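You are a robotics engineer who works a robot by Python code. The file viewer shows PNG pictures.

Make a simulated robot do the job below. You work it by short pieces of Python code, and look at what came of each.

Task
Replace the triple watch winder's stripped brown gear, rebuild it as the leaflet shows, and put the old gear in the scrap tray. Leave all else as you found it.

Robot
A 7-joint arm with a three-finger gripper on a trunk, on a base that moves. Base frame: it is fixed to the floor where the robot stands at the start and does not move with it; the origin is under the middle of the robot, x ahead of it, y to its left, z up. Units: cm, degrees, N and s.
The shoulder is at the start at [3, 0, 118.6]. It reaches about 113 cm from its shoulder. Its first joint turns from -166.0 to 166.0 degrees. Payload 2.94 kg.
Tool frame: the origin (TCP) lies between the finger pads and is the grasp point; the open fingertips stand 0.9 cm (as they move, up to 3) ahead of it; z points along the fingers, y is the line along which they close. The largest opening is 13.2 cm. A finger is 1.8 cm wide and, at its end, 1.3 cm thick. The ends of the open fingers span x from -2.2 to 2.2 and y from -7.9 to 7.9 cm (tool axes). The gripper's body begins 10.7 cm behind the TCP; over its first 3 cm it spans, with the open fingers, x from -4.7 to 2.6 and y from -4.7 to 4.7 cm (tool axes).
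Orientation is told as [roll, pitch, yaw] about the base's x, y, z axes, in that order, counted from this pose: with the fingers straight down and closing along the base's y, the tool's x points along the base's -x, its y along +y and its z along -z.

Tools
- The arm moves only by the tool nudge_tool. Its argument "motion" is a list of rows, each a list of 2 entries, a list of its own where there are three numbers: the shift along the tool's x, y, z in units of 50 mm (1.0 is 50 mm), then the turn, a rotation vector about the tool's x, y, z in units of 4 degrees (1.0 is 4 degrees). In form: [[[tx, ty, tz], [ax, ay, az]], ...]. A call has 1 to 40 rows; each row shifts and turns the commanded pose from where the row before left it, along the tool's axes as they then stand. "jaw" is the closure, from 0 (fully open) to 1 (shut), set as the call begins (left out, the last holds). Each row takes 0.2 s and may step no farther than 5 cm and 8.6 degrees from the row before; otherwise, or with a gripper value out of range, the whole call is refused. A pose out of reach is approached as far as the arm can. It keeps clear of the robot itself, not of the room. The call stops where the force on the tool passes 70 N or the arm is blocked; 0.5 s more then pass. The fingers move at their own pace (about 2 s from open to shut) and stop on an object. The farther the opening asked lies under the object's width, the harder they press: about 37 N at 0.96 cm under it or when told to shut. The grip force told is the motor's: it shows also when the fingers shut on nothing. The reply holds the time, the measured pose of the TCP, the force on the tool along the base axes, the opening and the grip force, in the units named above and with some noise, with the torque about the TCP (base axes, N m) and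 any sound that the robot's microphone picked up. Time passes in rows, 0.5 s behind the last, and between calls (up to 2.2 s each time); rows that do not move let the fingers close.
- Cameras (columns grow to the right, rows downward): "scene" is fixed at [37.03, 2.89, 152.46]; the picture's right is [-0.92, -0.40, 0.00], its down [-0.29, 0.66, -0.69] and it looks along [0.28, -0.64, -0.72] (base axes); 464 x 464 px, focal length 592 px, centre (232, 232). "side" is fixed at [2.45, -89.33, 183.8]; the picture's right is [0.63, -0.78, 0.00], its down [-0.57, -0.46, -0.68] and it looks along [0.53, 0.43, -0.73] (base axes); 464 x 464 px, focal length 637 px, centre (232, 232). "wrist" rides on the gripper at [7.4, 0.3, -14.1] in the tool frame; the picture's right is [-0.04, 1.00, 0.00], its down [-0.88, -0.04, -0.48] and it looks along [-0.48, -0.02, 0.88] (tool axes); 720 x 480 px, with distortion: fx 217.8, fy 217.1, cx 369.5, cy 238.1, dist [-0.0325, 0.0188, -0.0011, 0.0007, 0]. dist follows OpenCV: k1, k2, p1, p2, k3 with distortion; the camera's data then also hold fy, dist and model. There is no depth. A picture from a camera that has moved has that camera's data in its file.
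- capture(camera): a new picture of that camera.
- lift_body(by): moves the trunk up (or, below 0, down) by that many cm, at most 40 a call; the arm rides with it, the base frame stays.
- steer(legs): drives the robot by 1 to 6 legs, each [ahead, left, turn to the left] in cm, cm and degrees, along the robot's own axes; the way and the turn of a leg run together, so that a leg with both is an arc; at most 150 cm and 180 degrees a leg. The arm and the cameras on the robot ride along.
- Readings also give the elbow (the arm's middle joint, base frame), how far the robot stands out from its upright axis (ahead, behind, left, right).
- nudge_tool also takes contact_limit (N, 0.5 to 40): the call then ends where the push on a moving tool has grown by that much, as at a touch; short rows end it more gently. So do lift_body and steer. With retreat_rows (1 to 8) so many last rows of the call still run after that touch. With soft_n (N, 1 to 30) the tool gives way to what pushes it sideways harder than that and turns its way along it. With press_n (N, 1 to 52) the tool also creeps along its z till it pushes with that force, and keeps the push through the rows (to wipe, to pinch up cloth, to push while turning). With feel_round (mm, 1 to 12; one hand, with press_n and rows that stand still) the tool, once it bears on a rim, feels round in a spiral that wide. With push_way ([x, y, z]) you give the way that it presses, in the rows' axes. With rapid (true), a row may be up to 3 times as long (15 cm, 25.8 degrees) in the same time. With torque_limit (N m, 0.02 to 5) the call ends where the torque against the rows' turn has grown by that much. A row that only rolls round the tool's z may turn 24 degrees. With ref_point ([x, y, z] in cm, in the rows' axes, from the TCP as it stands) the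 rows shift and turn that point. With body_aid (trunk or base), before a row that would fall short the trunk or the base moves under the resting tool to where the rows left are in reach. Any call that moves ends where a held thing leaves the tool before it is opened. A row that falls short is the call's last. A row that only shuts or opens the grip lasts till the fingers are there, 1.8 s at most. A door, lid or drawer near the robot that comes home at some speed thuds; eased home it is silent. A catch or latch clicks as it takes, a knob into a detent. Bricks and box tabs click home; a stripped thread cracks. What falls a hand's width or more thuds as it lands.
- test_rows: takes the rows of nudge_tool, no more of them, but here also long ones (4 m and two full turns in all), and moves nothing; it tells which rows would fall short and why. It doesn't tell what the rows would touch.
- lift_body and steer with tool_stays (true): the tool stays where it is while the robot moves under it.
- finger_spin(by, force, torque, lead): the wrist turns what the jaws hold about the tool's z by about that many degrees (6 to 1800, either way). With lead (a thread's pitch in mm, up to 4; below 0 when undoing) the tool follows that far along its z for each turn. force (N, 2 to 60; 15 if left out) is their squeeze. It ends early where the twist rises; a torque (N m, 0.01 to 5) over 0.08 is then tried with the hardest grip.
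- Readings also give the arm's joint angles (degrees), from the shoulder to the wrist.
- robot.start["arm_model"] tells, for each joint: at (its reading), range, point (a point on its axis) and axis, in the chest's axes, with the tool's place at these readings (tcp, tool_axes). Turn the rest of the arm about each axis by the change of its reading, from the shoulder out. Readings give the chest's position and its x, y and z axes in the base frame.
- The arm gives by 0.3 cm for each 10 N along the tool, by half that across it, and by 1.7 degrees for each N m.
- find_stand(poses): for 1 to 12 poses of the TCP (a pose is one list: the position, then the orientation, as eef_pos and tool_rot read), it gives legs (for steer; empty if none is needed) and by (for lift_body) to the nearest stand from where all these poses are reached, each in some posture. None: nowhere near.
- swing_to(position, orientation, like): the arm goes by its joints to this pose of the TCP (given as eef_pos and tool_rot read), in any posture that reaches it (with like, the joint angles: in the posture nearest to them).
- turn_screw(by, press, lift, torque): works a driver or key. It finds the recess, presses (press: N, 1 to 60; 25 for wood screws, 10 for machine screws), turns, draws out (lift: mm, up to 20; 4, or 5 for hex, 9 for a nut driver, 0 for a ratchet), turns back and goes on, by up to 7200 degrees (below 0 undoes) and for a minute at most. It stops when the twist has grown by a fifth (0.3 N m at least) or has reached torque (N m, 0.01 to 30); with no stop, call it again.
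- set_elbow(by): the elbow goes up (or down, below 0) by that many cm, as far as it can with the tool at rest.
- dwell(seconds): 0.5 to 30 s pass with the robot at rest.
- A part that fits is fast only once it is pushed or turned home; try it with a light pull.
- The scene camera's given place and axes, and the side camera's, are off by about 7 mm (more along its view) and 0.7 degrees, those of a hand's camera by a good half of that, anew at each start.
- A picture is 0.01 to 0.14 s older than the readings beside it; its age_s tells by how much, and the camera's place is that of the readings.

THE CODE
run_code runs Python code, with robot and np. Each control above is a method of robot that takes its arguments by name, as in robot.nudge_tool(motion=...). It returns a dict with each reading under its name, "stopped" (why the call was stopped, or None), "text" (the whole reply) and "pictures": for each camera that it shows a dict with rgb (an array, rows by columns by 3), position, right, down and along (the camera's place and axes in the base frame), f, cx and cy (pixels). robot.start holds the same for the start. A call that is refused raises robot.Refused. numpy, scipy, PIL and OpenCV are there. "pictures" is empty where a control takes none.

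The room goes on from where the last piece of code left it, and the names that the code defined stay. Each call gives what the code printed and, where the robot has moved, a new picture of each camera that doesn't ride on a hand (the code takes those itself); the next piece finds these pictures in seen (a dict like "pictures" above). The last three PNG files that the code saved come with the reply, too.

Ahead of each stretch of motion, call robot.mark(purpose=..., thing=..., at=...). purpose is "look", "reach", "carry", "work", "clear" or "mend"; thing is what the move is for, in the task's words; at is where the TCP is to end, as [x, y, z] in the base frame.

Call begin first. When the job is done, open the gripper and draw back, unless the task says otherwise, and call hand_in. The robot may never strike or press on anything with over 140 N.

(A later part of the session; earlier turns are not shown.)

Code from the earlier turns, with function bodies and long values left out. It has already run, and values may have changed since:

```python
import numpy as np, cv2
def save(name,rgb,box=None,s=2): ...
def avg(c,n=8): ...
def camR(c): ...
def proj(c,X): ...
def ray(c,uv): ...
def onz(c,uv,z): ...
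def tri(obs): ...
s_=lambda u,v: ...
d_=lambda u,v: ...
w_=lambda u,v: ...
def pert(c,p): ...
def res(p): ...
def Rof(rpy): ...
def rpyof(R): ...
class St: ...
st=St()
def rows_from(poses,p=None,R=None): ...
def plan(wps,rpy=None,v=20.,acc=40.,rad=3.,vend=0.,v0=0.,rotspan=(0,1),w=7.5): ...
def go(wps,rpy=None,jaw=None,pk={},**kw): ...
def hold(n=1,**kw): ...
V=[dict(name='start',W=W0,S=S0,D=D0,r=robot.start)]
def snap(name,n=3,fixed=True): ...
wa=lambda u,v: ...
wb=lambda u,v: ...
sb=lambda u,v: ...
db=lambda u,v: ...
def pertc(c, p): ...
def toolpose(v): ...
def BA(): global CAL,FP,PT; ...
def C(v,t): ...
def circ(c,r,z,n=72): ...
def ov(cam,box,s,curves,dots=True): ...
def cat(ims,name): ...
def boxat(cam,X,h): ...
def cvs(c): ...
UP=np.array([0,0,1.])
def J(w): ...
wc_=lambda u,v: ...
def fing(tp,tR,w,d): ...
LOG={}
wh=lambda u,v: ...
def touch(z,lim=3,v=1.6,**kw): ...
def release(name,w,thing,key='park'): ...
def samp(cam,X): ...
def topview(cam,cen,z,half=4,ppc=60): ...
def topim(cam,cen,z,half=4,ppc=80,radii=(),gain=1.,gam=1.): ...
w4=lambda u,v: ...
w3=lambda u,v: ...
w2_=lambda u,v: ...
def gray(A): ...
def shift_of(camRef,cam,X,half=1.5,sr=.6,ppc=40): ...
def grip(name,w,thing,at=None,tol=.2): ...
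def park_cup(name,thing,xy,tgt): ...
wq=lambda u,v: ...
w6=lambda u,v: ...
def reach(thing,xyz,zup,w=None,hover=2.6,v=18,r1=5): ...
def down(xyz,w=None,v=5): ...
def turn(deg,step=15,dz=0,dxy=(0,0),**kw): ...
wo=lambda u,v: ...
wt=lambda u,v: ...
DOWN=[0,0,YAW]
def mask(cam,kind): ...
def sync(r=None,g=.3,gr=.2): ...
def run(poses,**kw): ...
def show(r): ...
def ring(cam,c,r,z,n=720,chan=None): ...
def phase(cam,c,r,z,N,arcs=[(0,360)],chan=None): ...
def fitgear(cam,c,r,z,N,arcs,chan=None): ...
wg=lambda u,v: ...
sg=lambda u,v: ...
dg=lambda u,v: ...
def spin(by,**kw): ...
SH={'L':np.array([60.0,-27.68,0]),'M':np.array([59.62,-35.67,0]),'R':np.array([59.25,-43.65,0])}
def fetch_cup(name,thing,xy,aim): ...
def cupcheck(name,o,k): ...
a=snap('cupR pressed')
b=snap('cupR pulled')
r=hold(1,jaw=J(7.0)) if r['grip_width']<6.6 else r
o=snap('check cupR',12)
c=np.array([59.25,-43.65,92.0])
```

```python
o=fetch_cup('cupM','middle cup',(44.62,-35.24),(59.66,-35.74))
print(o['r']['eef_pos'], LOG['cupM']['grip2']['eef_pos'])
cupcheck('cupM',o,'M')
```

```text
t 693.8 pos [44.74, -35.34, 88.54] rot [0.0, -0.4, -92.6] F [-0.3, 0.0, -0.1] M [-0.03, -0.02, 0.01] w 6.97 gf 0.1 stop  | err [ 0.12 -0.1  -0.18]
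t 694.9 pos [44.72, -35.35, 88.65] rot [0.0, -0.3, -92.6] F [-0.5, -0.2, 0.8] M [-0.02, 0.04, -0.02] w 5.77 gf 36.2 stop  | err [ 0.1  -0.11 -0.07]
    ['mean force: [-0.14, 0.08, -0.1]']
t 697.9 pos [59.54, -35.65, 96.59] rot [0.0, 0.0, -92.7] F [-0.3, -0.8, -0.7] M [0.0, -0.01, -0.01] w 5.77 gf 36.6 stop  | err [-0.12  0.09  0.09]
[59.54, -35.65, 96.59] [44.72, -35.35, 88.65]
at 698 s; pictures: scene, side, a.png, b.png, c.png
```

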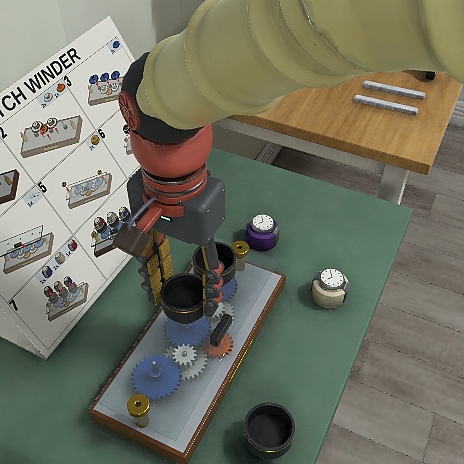

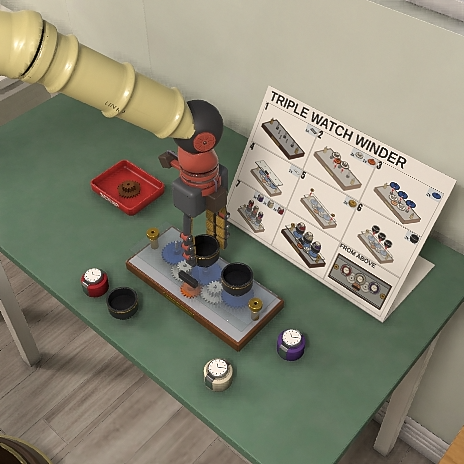

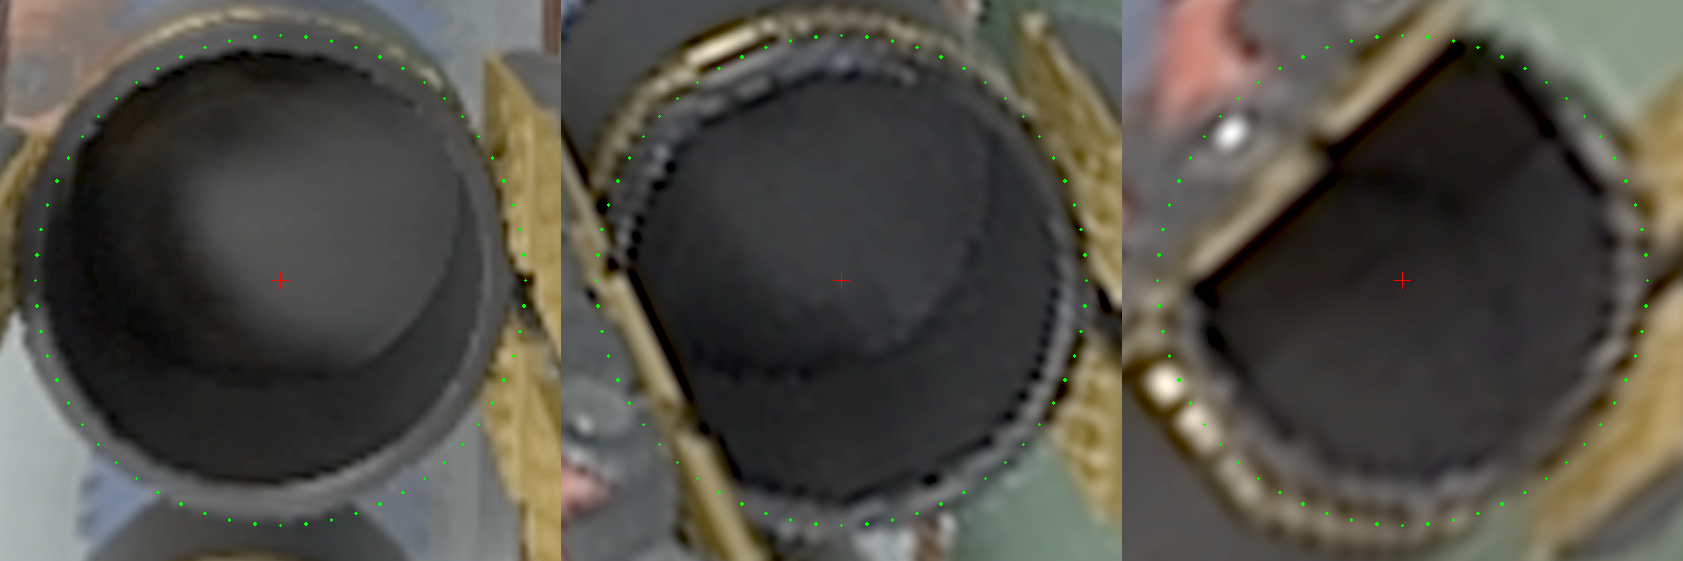

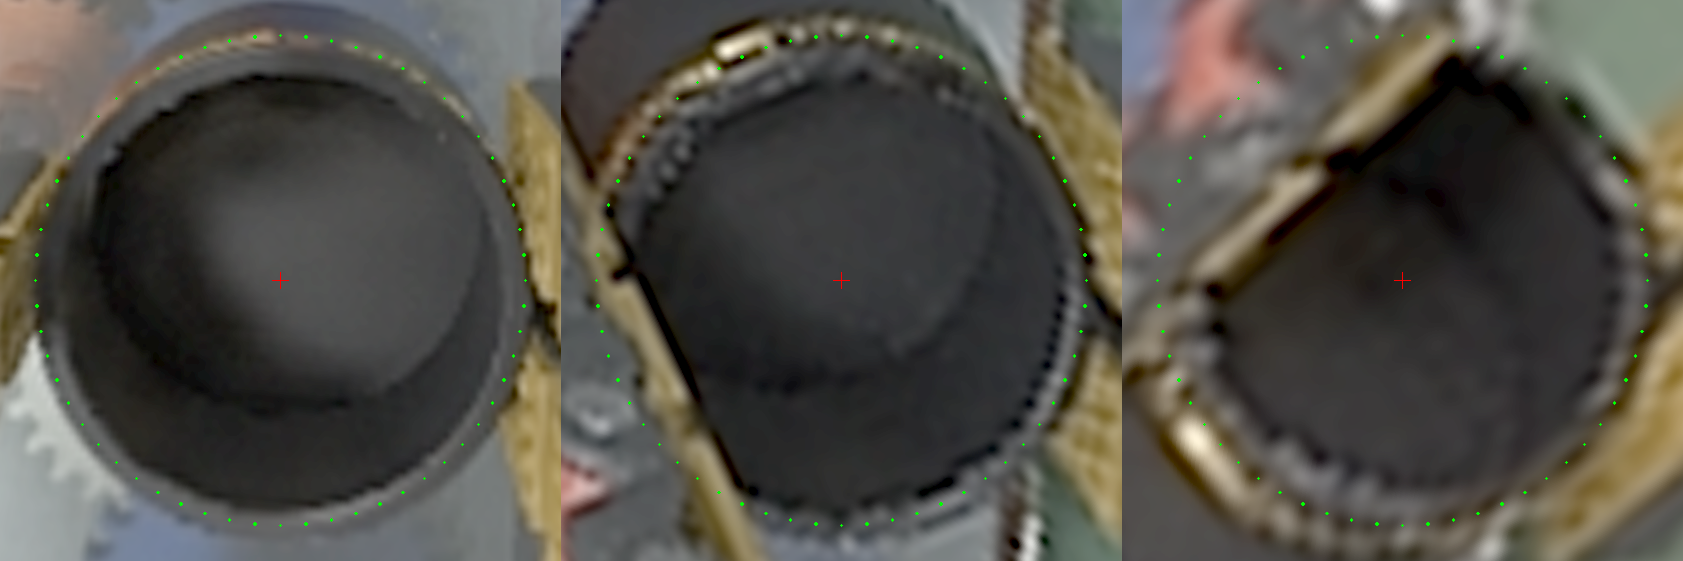

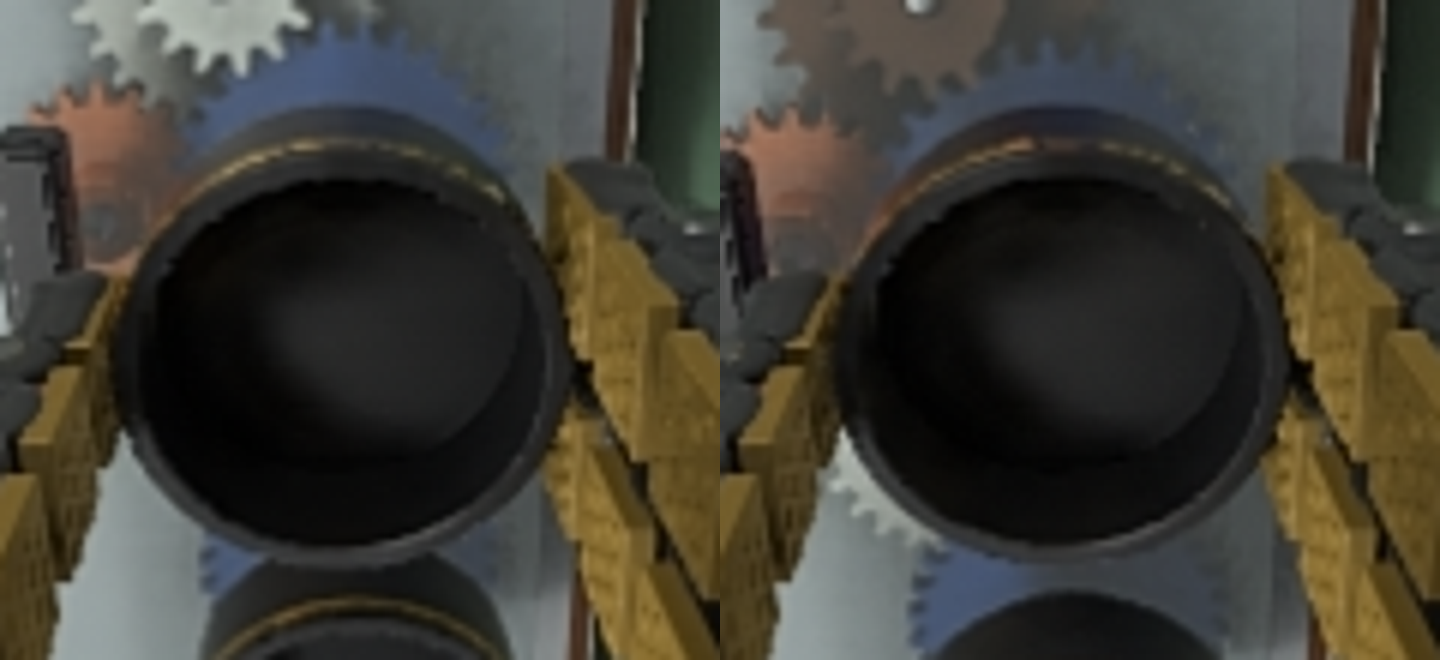

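```python
robot.mark(purpose='work',thing='middle cup',at=[59.68,-35.78,94.4])
ax,ay=59.69,-35.78
r=go([[ax,ay,96.3],[ax,ay,93.9]],pk=dict(v=1.0,acc=10,rad=.05,vend=.8),contact_limit=6)
print(r['text'], st.p); a=snap('cupM lowered')
```

```text
t 701.3 pos [59.79, -35.95, 94.43] rot [-0.1, -0.1, -92.7] F [0.8, 1.6, 0.5] M [-0.07, 0.01, -0.03] w 5.77 gf 36.2 stop stopped in row 14: the force on the tool changed by as much as was ask | err [ 0.1  -0.17  0.  ]
    ['heard: snap']
clock: 701.3
eef_pos: [59.79, -35.95, 94.43]
tool_rot: [-0.1, -0.1, -92.7]
contact_force: [0.8, 1.6, 0.5]
moment: [-0.07, 0.01, -0.03]
grip_width: 5.77
grip_force: 36.2
joint angles: [32.4, 30.9, 27.8, 72.8, 0.0, 48.3, 60.3]
elbow: [30.84, -17.72, 145.78]
joints allow a turn about the tool's z of: [110.0, -230.0]
trunk travel left (down, up): [-25.0, 29.0]
robot x, y, heading: [-0.05, -0.29, -0.3]
stands out: [66.3, 27.0, 27.0, 42.1]
chest position: [0.6, -0.19, 118.48]
chest axes: [[1.0, 0.0001, -0.0052], [-0.0001, 1.0, 0.0016], [0.0052, -0.0016, 1.0]]
heard: snap
stopped in row 14: the force on the tool changed by as much as was asked; the commanded pose now lies on the row's line, as far along as the tool got [ 59.69 -35.78  94.43]
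at 701 s; pictures: scene, side
```

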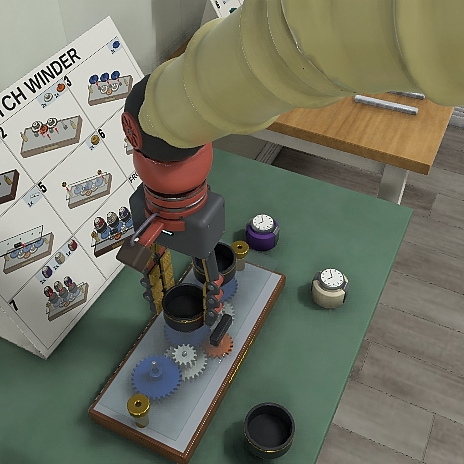

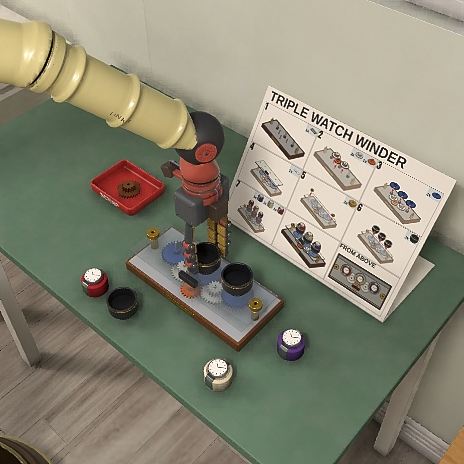

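```python
def tug(thing,dz=.13):
    p0=st.p.copy(); z0=st.last['eef_pos'][2]; p0[2]=z0
    robot.mark(purpose='work',thing=thing,at=[float(x) for x in p0+UP*dz])
    r=run([(p0+UP*dz,st.R.copy())])
    return p0,r
def letgo(thing,p0,w=7.0):
    robot.mark(purpose='clear',thing=thing,at=[float(x) for x in p0+UP*4])
    return run([(p0-UP*.05,st.R.copy())]*2,jaw=J(w))
p0,r=tug('middle cup')
ok=(abs(r['eef_pos'][2]-p0[2])<.04) and 'pop' not in r['text']
print(ok)
if ok and r['contact_force'][2]<-1.2:
    r=letgo('middle cup',p0); 
a=snap('cupM after',8)
```

```text
t 701.8 pos [59.79, -35.95, 94.43] rot [0.0, -0.1, -92.7] F [4.3, 3.3, -3.7] M [-0.02, -0.04, 0.0] w 5.77 gf 37.4 stop  | err [ 0.1  -0.17 -0.13]
True
t 702.8 pos [59.58, -35.68, 94.3] rot [-0.1, 0.0, -92.7] F [0.4, -0.1, -0.7] M [0.01, 0.0, -0.01] w 6.97 gf 0.1 stop  | err [-0.11  0.1  -0.08]
at 703 s; pictures: scene, side
```

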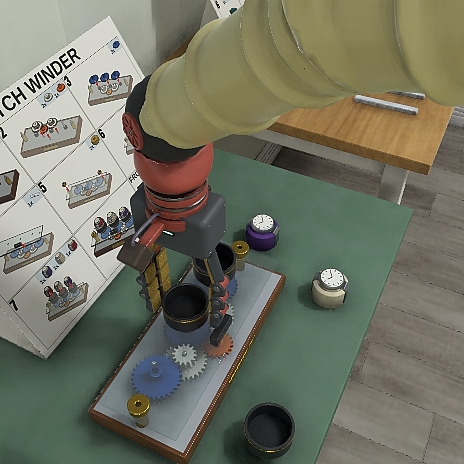

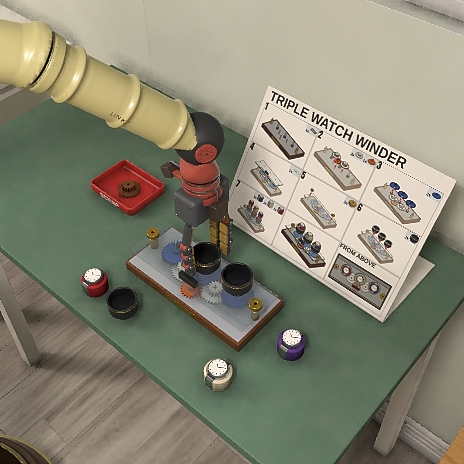

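```python
LOG['cupM']['home']=np.array([59.79,-35.95,94.43])
sync(g=.3)
robot.mark(purpose='mend',thing='right cup',at=[59.33,-43.78,94.6])
r=go([[st.p[0],st.p[1],97.4],[59.31,-43.76,97.4],[59.31,-43.76,94.62]],DOWN,pk=dict(v=8,acc=14,rad=[1.6,1.6]))
o=snap('at cupR again',6)
cat([topim(C(o,t),SH['R'],93.15,4.5,65,[2.88],gam=.6) for t in 'WSD'],'a.png')
c=np.array([59.62,-35.67,92.0]); ims=[]
for t in 'SD':
    for v in (V[18],o):
        cam=C(v,t); ims.append(ov(cam,boxat(cam,c,30),8,[circ([59.62,-35.67],2.88,93.05)]))
cat(ims,'b.png')
```

```text
t 706.1 pos [59.31, -43.67, 94.6] rot [-0.1, 0.0, -92.7] F [0.3, -0.2, -0.4] M [0.0, 0.02, 0.0] w 6.97 gf 0.0 stop  | err [ 0.    0.09 -0.02]
at 706 s; pictures: scene, side, a.png, b.png
```

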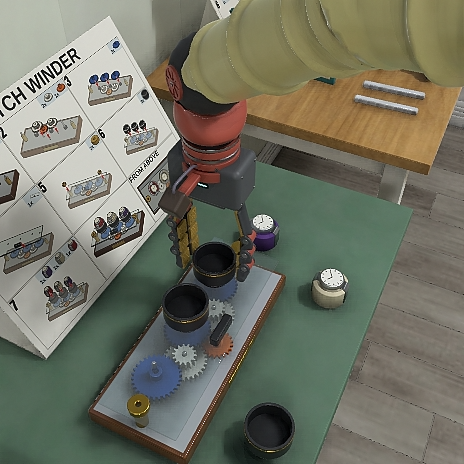

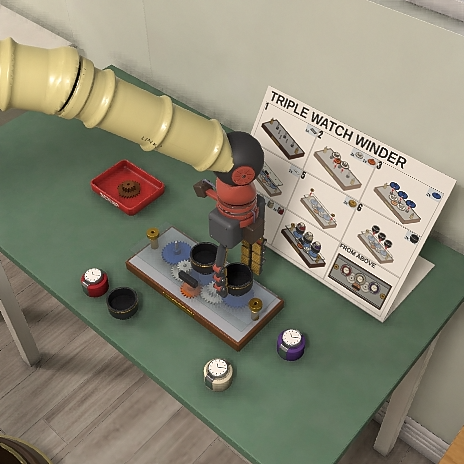

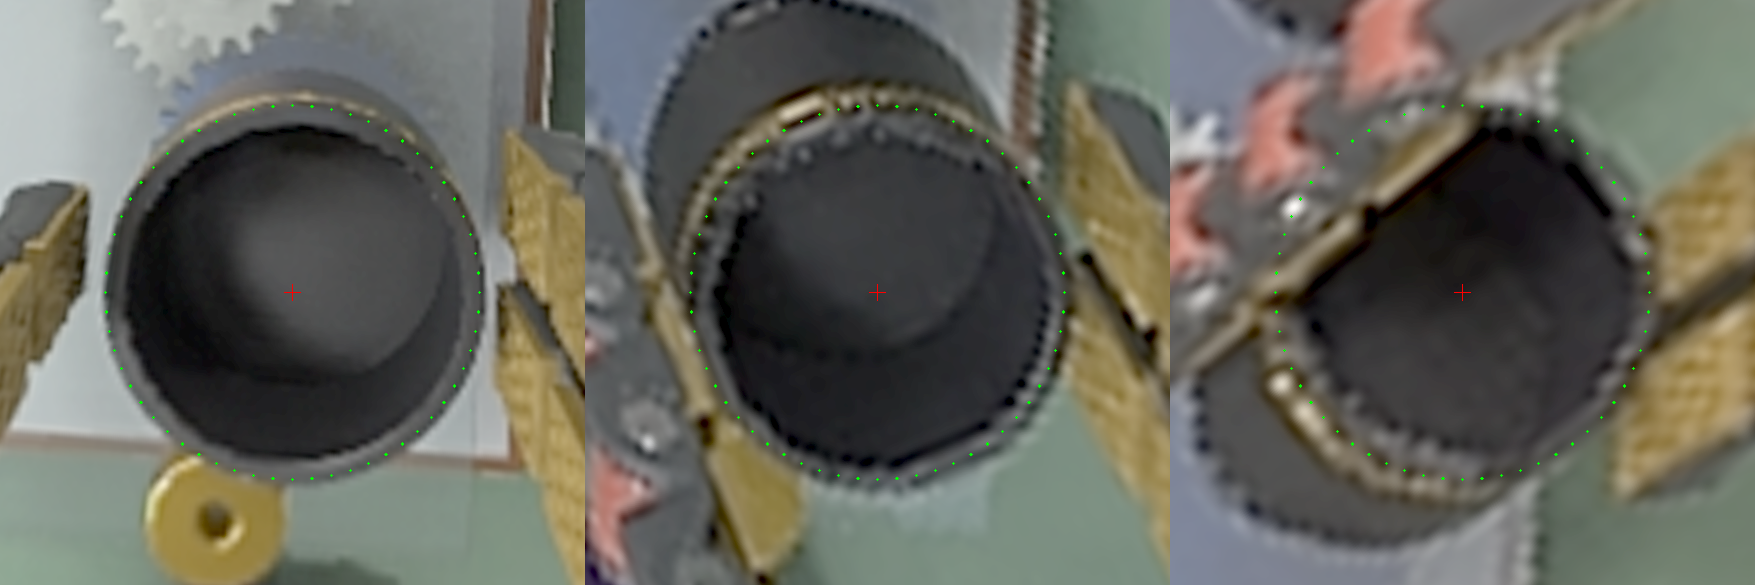

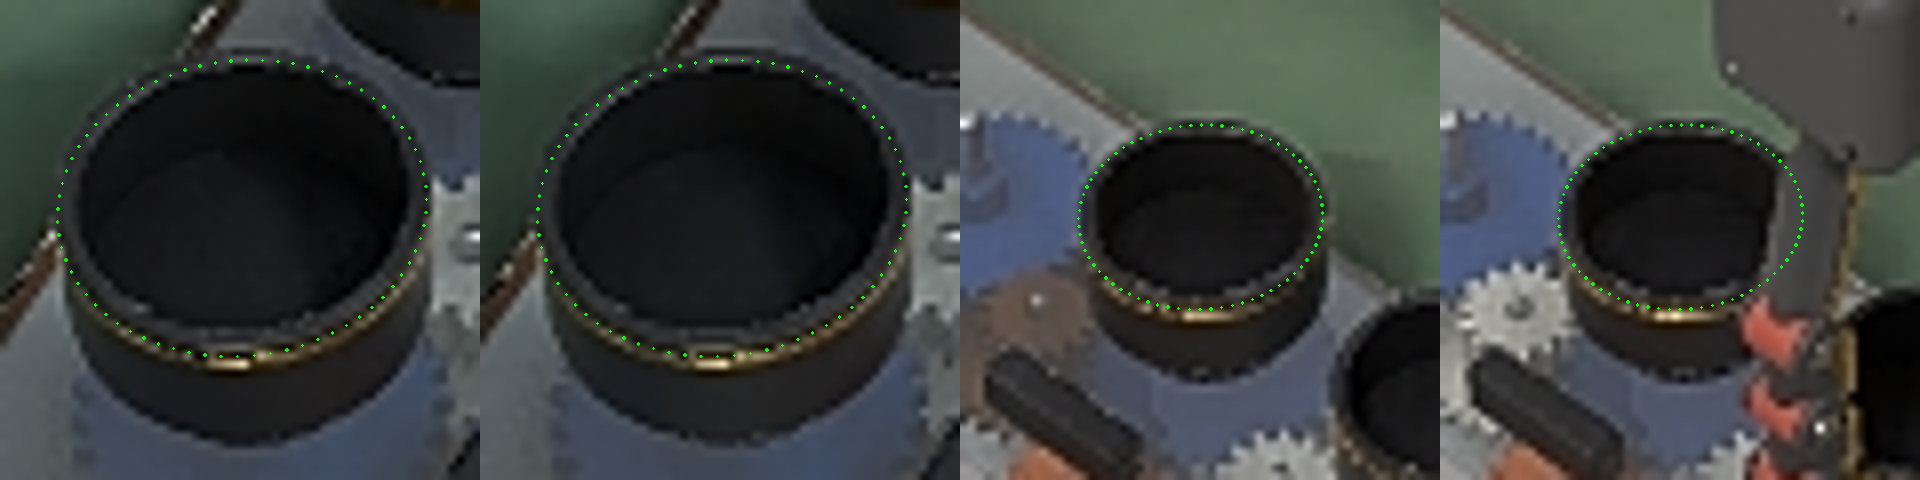

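```python
robot.mark(purpose='mend',thing='right cup',at=[59.31,-43.76,96.2])
r=hold(1,jaw=J(4.7)); sync(g=.4); zg=r['eef_pos'][2]
assert 5.5<r['grip_width']<6
r=go([[59.31,-43.74,96.25]],DOWN,pk=dict(v=2.5,acc=8),contact_limit=14)
print(r['text']); a=snap('cupR lifted again',4)
```

```text
t 707.3 pos [59.29, -43.72, 94.6] rot [-0.2, 0.0, -92.6] F [1.2, -0.6, 0.9] M [-0.03, 0.0, -0.02] w 5.75 gf 36.3 stop  | err [-0.02  0.04 -0.02]
    ['mean force: [-0.1, -0.07, 0.2]']
t 709.5 pos [59.33, -43.69, 96.38] rot [-0.1, 0.1, -92.6] F [0.5, 1.5, 0.2] M [0.05, -0.08, 0.03] w 5.75 gf 36.8 stop  | err [0.02 0.05 0.13]
clock: 709.5
eef_pos: [59.33, -43.69, 96.38]
tool_rot: [-0.1, 0.1, -92.6]
contact_force: [0.5, 1.5, 0.2]
moment: [0.05, -0.08, 0.03]
grip_width: 5.75
grip_force: 36.8
joint angles: [38.0, 36.3, 23.8, 65.5, 0.1, 54.3, 54.6]
elbow: [30.25, -21.3, 144.18]
joints allow a turn about the tool's z of: [110.0, -220.0]
trunk travel left (down, up): [-25.0, 29.0]
robot x, y, heading: [-0.05, -0.29, -0.3]
stands out: [65.8, 27.0, 27.0, 50.2]
chest position: [0.61, -0.2, 118.52]
chest axes: [[1.0, 0.0001, -0.0051], [-0.0001, 1.0, 0.0025], [0.0051, -0.0025, 1.0]]
at 710 s; pictures: scene, side
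```

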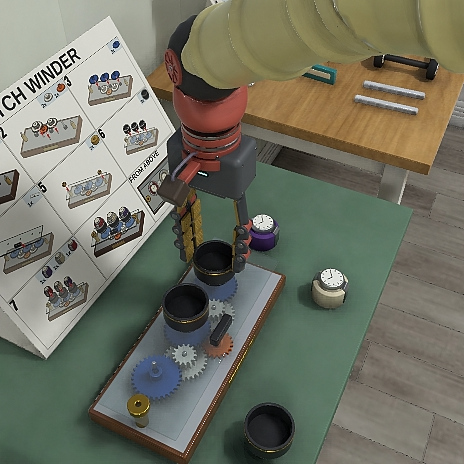

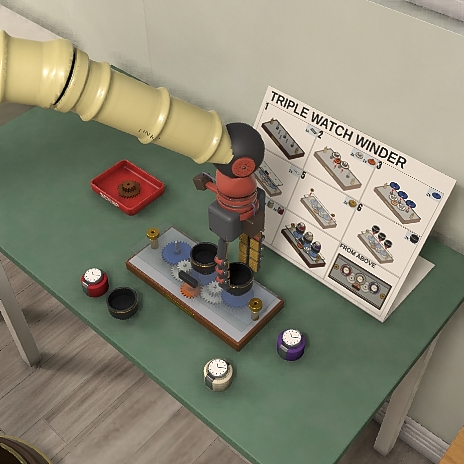

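```python
a=snap('cupR lifted again',10)
c=np.array([59.25,-43.65,92.5]); 
for t,f in (('S','a.png'),('D','b.png')):
    ims=[]
    for v in (o,a,V[106]):
        cam=C(v,t); ims.append(ov(cam,boxat(cam,c,40),8,[circ([59.25,-43.65],2.88,93.05)]))
    cat(ims,f)
cat([ov(C(a,'W'),(310,140,450,280),6,[]),ov(C(V[109],'W'),(310,140,450,280),6,[])],'c.png')
```

```text
at 710 s; pictures: a.png, b.png, c.png
```

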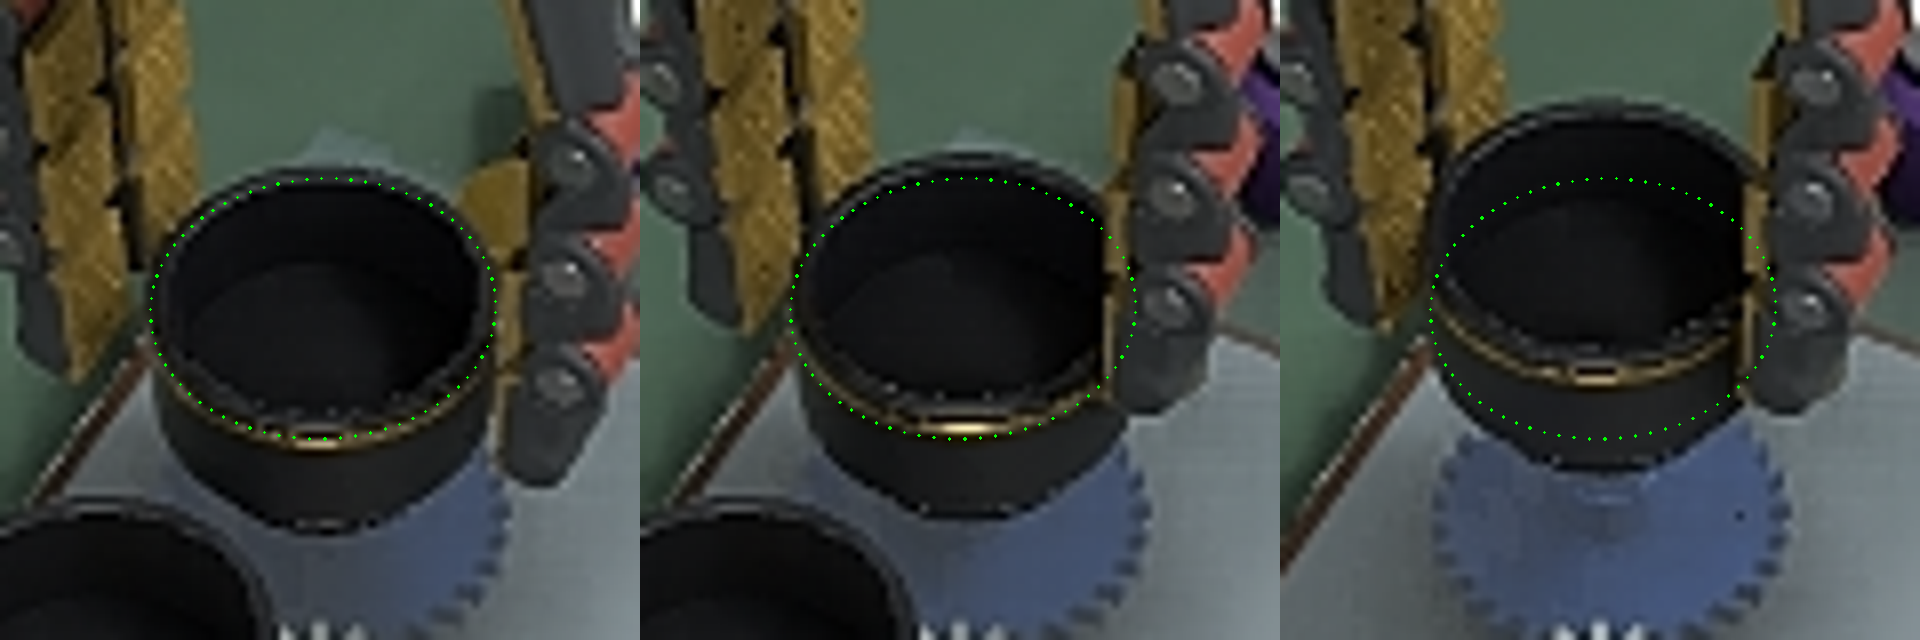

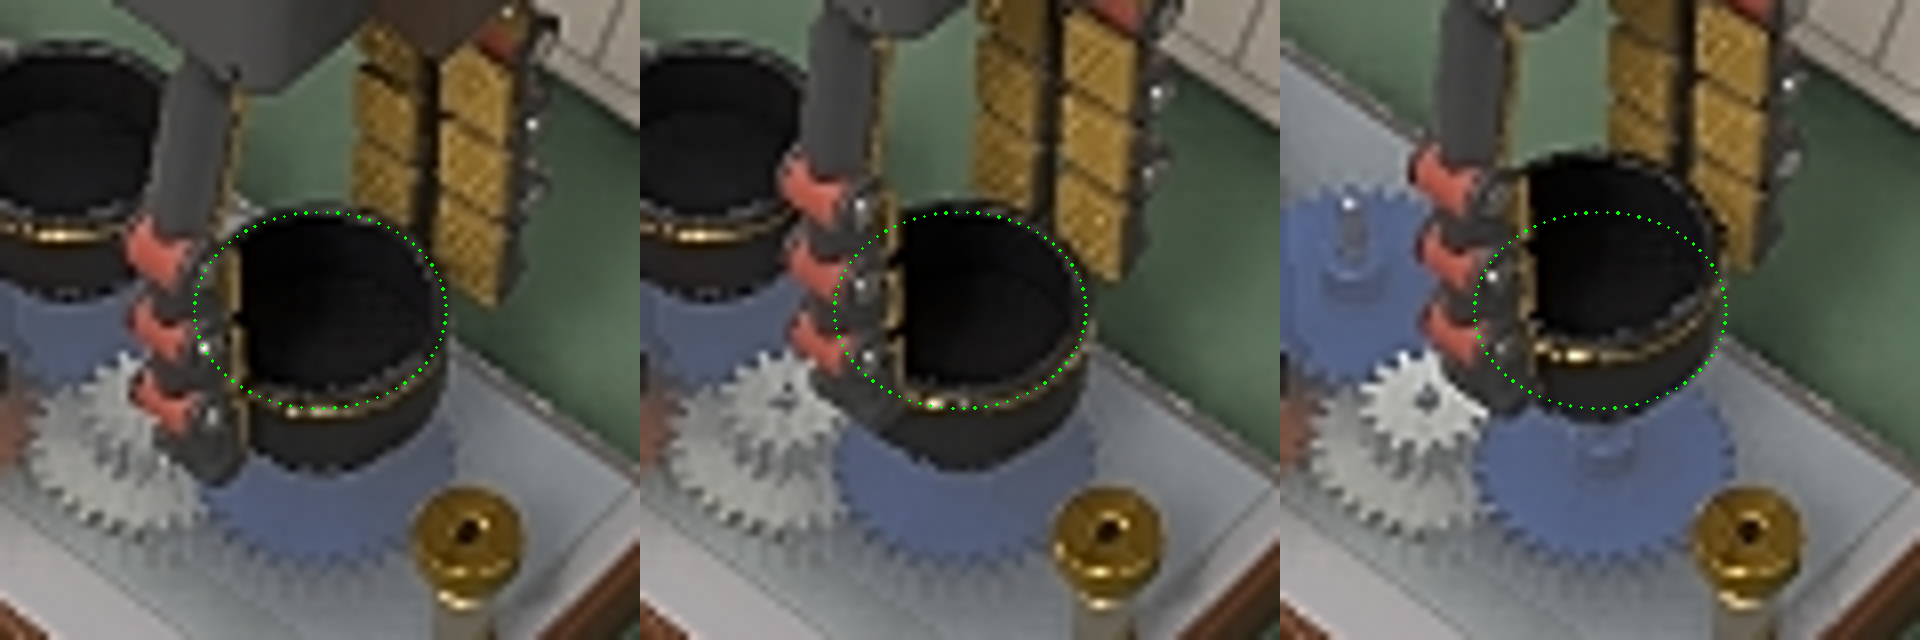

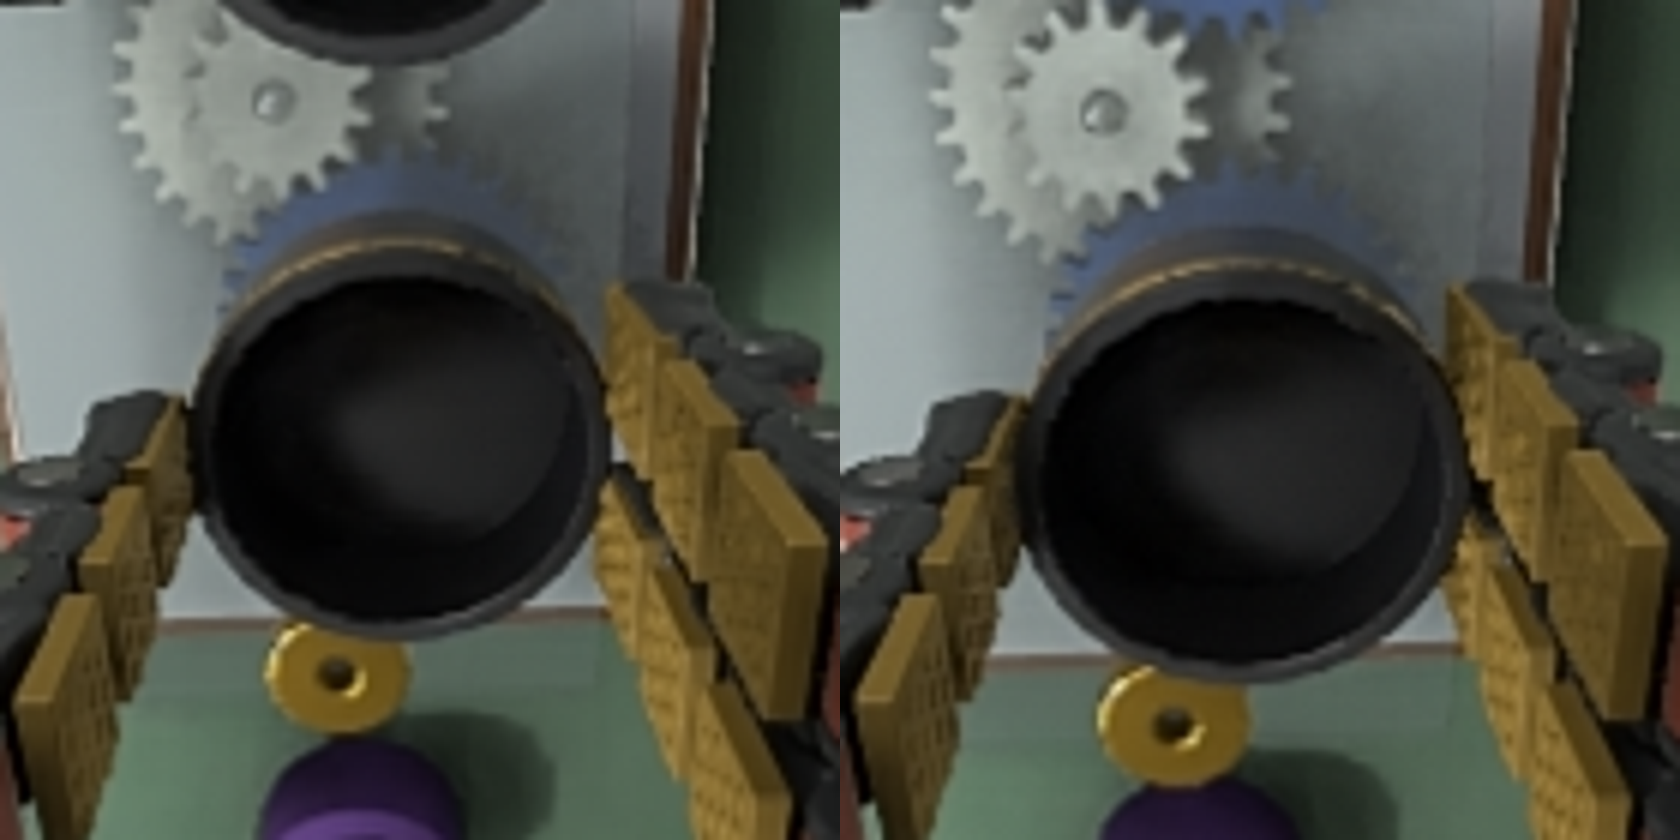

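```python
cat([topim(C(a,t),SH['R'],93.4,4.0,75,[2.88],gam=.6) for t in 'WSD'],'a.png')
cat([topim(C(V[109],t),SH['R'],93.1,4.0,75,[2.88],gam=.6) for t in 'WSD'],'b.png')
cat([topim(C(V[106],t),[59.23,-43.29],94.97,4.0,75,[2.88],gam=.6) for t in 'WSD'],'c.png')
```

```text
at 710 s; pictures: a.png, b.png, c.png
```

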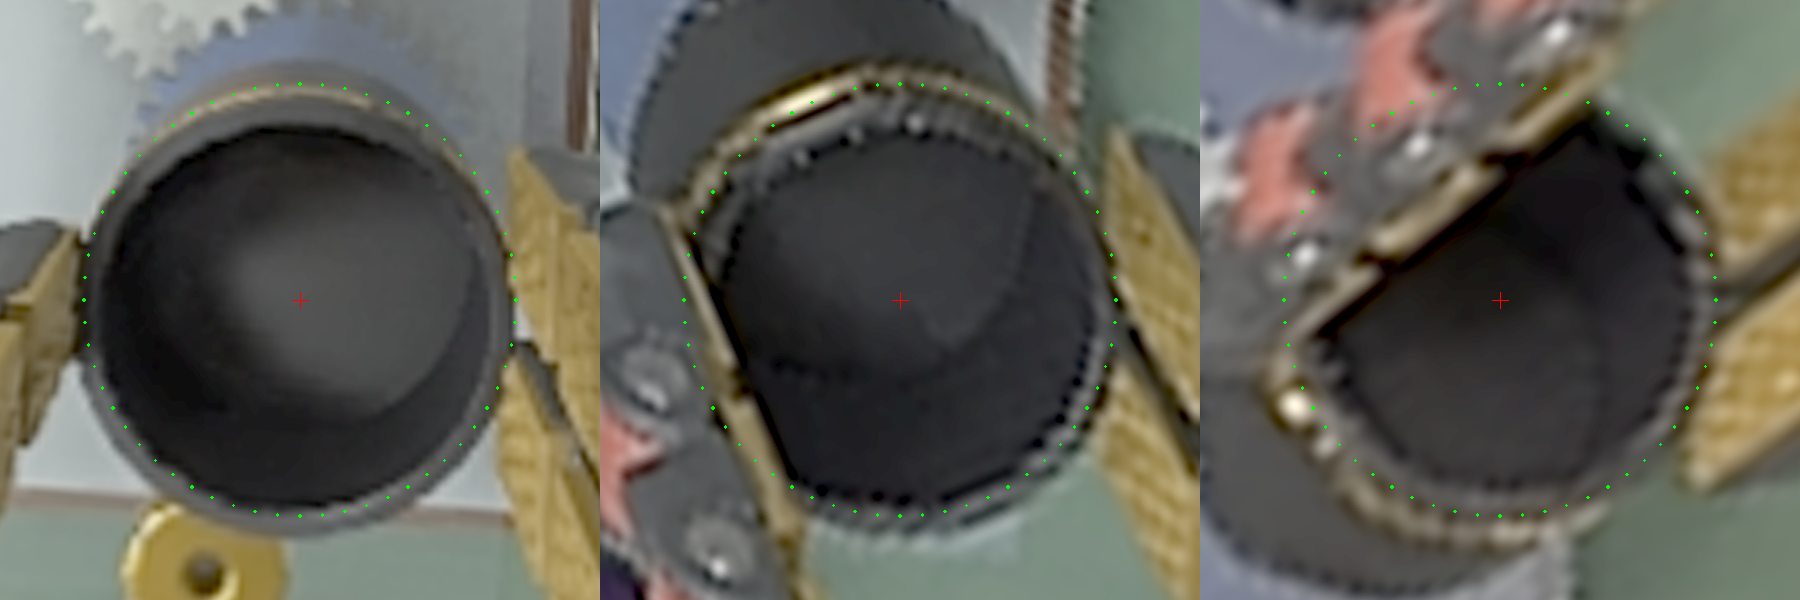

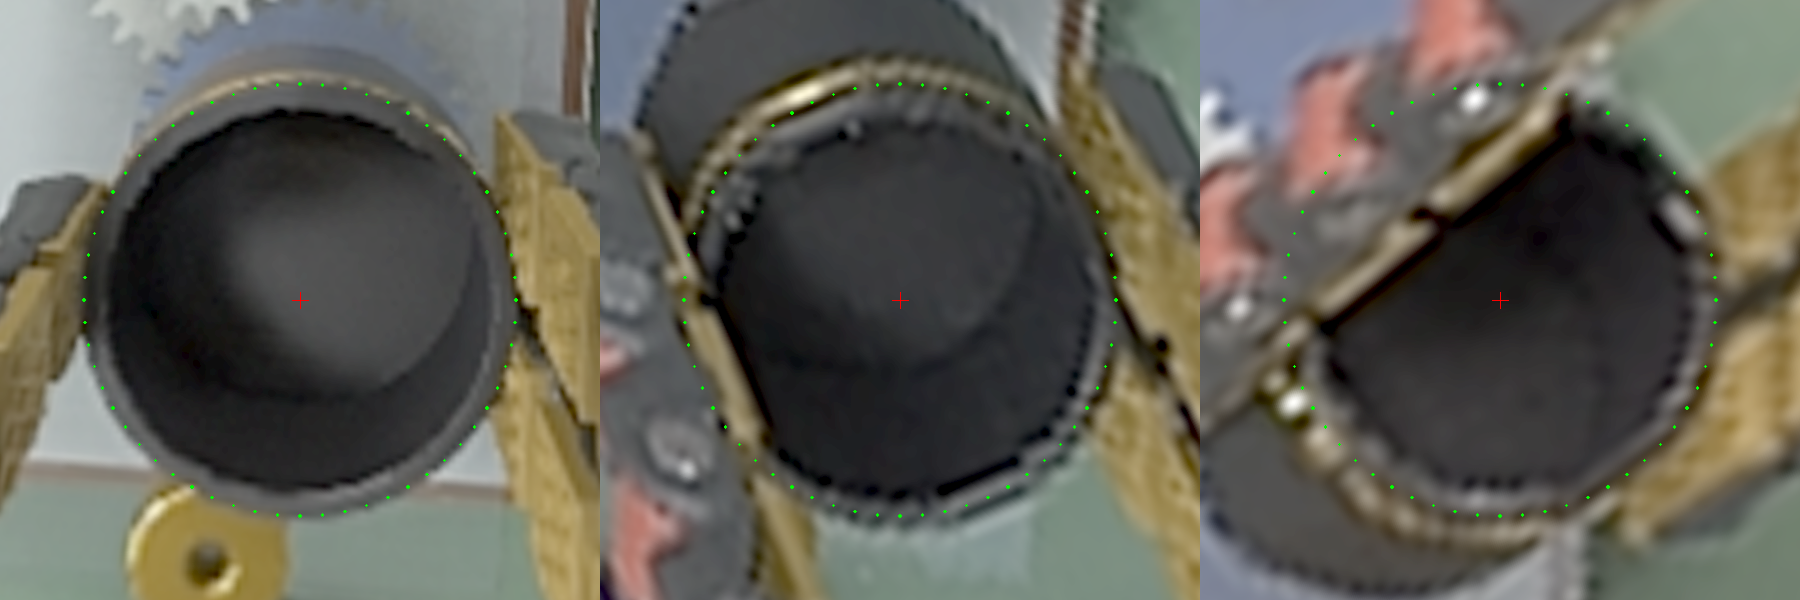

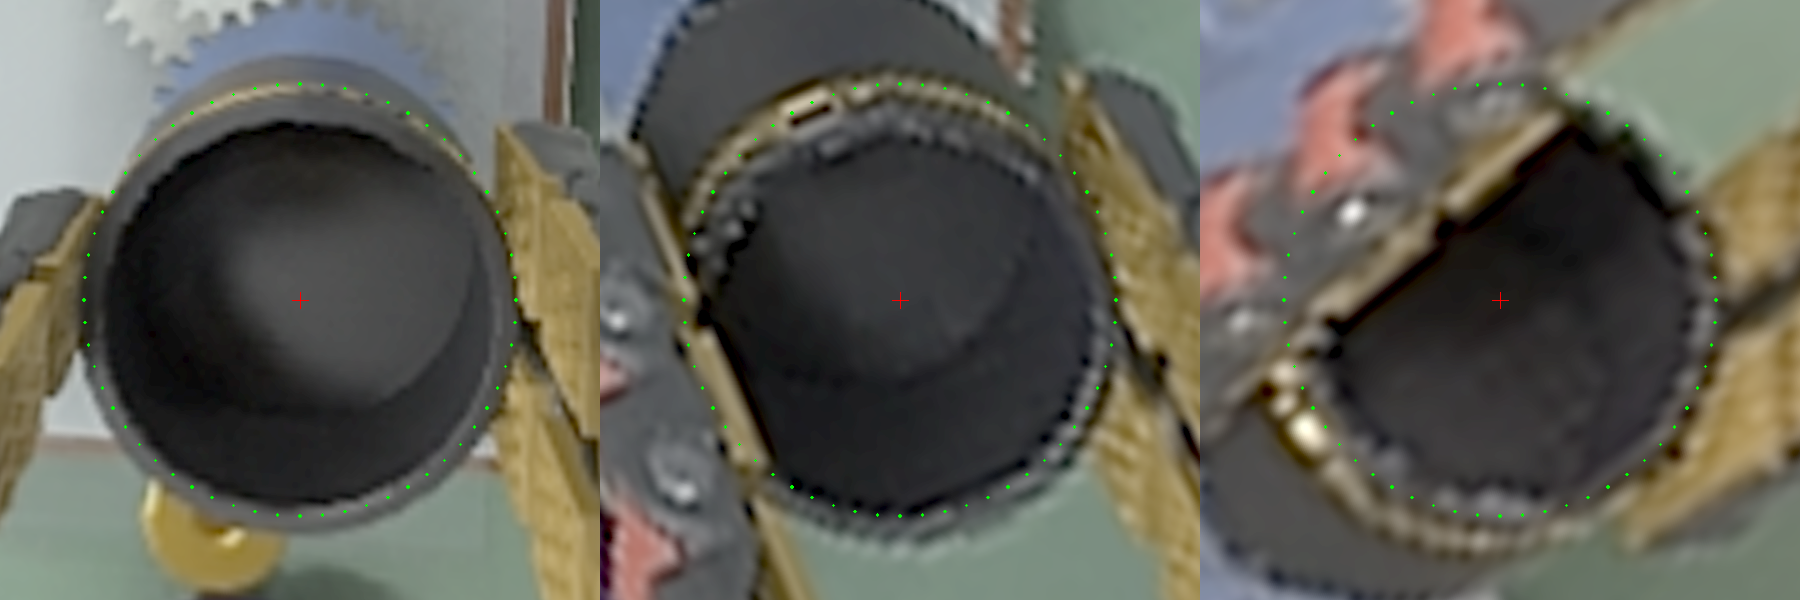

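```python
robot.mark(purpose='mend',thing='right cup',at=[59.32,-43.68,95.9])
sync(g=.5)
r=go([[59.32,-43.68,95.3]],pk=dict(v=.8,acc=10,vend=.8),contact_limit=8)
print(r['text'], st.p); b=snap('cupR pressed again',8)
cat([topim(C(b,t),SH['R'],93.1,4.0,75,[2.88],gam=.6) for t in 'WSD'],'a.png')
c=np.array([59.25,-43.65,92.0]); ims=[]
for t in 'SD':
    for v in (V[22],b):
        cam=C(v,t); ims.append(ov(cam,boxat(cam,c,30),8,[circ([59.25,-43.65],2.88,93.05)]))
cat(ims,'b.png')
```

```text
t 711.1 pos [59.18, -43.73, 95.87] rot [0.0, -0.2, -92.7] F [1.6, 2.8, 0.6] M [0.08, 0.04, -0.02] w 5.75 gf 36.8 stop stopped in row 5: the force on the tool changed by as much as was aske | err [-0.14 -0.03 -0.  ]
    ['heard: snap']
clock: 711.1
eef_pos: [59.18, -43.73, 95.87]
tool_rot: [0.0, -0.2, -92.7]
contact_force: [1.6, 2.8, 0.6]
moment: [0.08, 0.04, -0.02]
grip_width: 5.75
grip_force: 36.8
joint angles: [38.0, 36.3, 24.1, 65.6, 0.0, 53.7, 54.7]
elbow: [30.17, -21.62, 143.92]
joints allow a turn about the tool's z of: [110.0, -220.0]
trunk travel left (down, up): [-25.0, 29.0]
robot x, y, heading: [-0.05, -0.29, -0.3]
stands out: [65.8, 27.0, 27.0, 50.0]
chest position: [0.65, -0.31, 118.59]
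chest axes: [[1.0, 0.0, -0.0052], [0.0, 1.0, 0.0021], [0.0052, -0.0021, 1.0]]
heard: snap
stopped in row 5: the force on the tool changed by as much as was asked; the commanded pose now lies on the row's line, as far along as the tool got [ 59.32 -43.7   95.87]
at 711 s; pictures: scene, side, a.png, b.png
```

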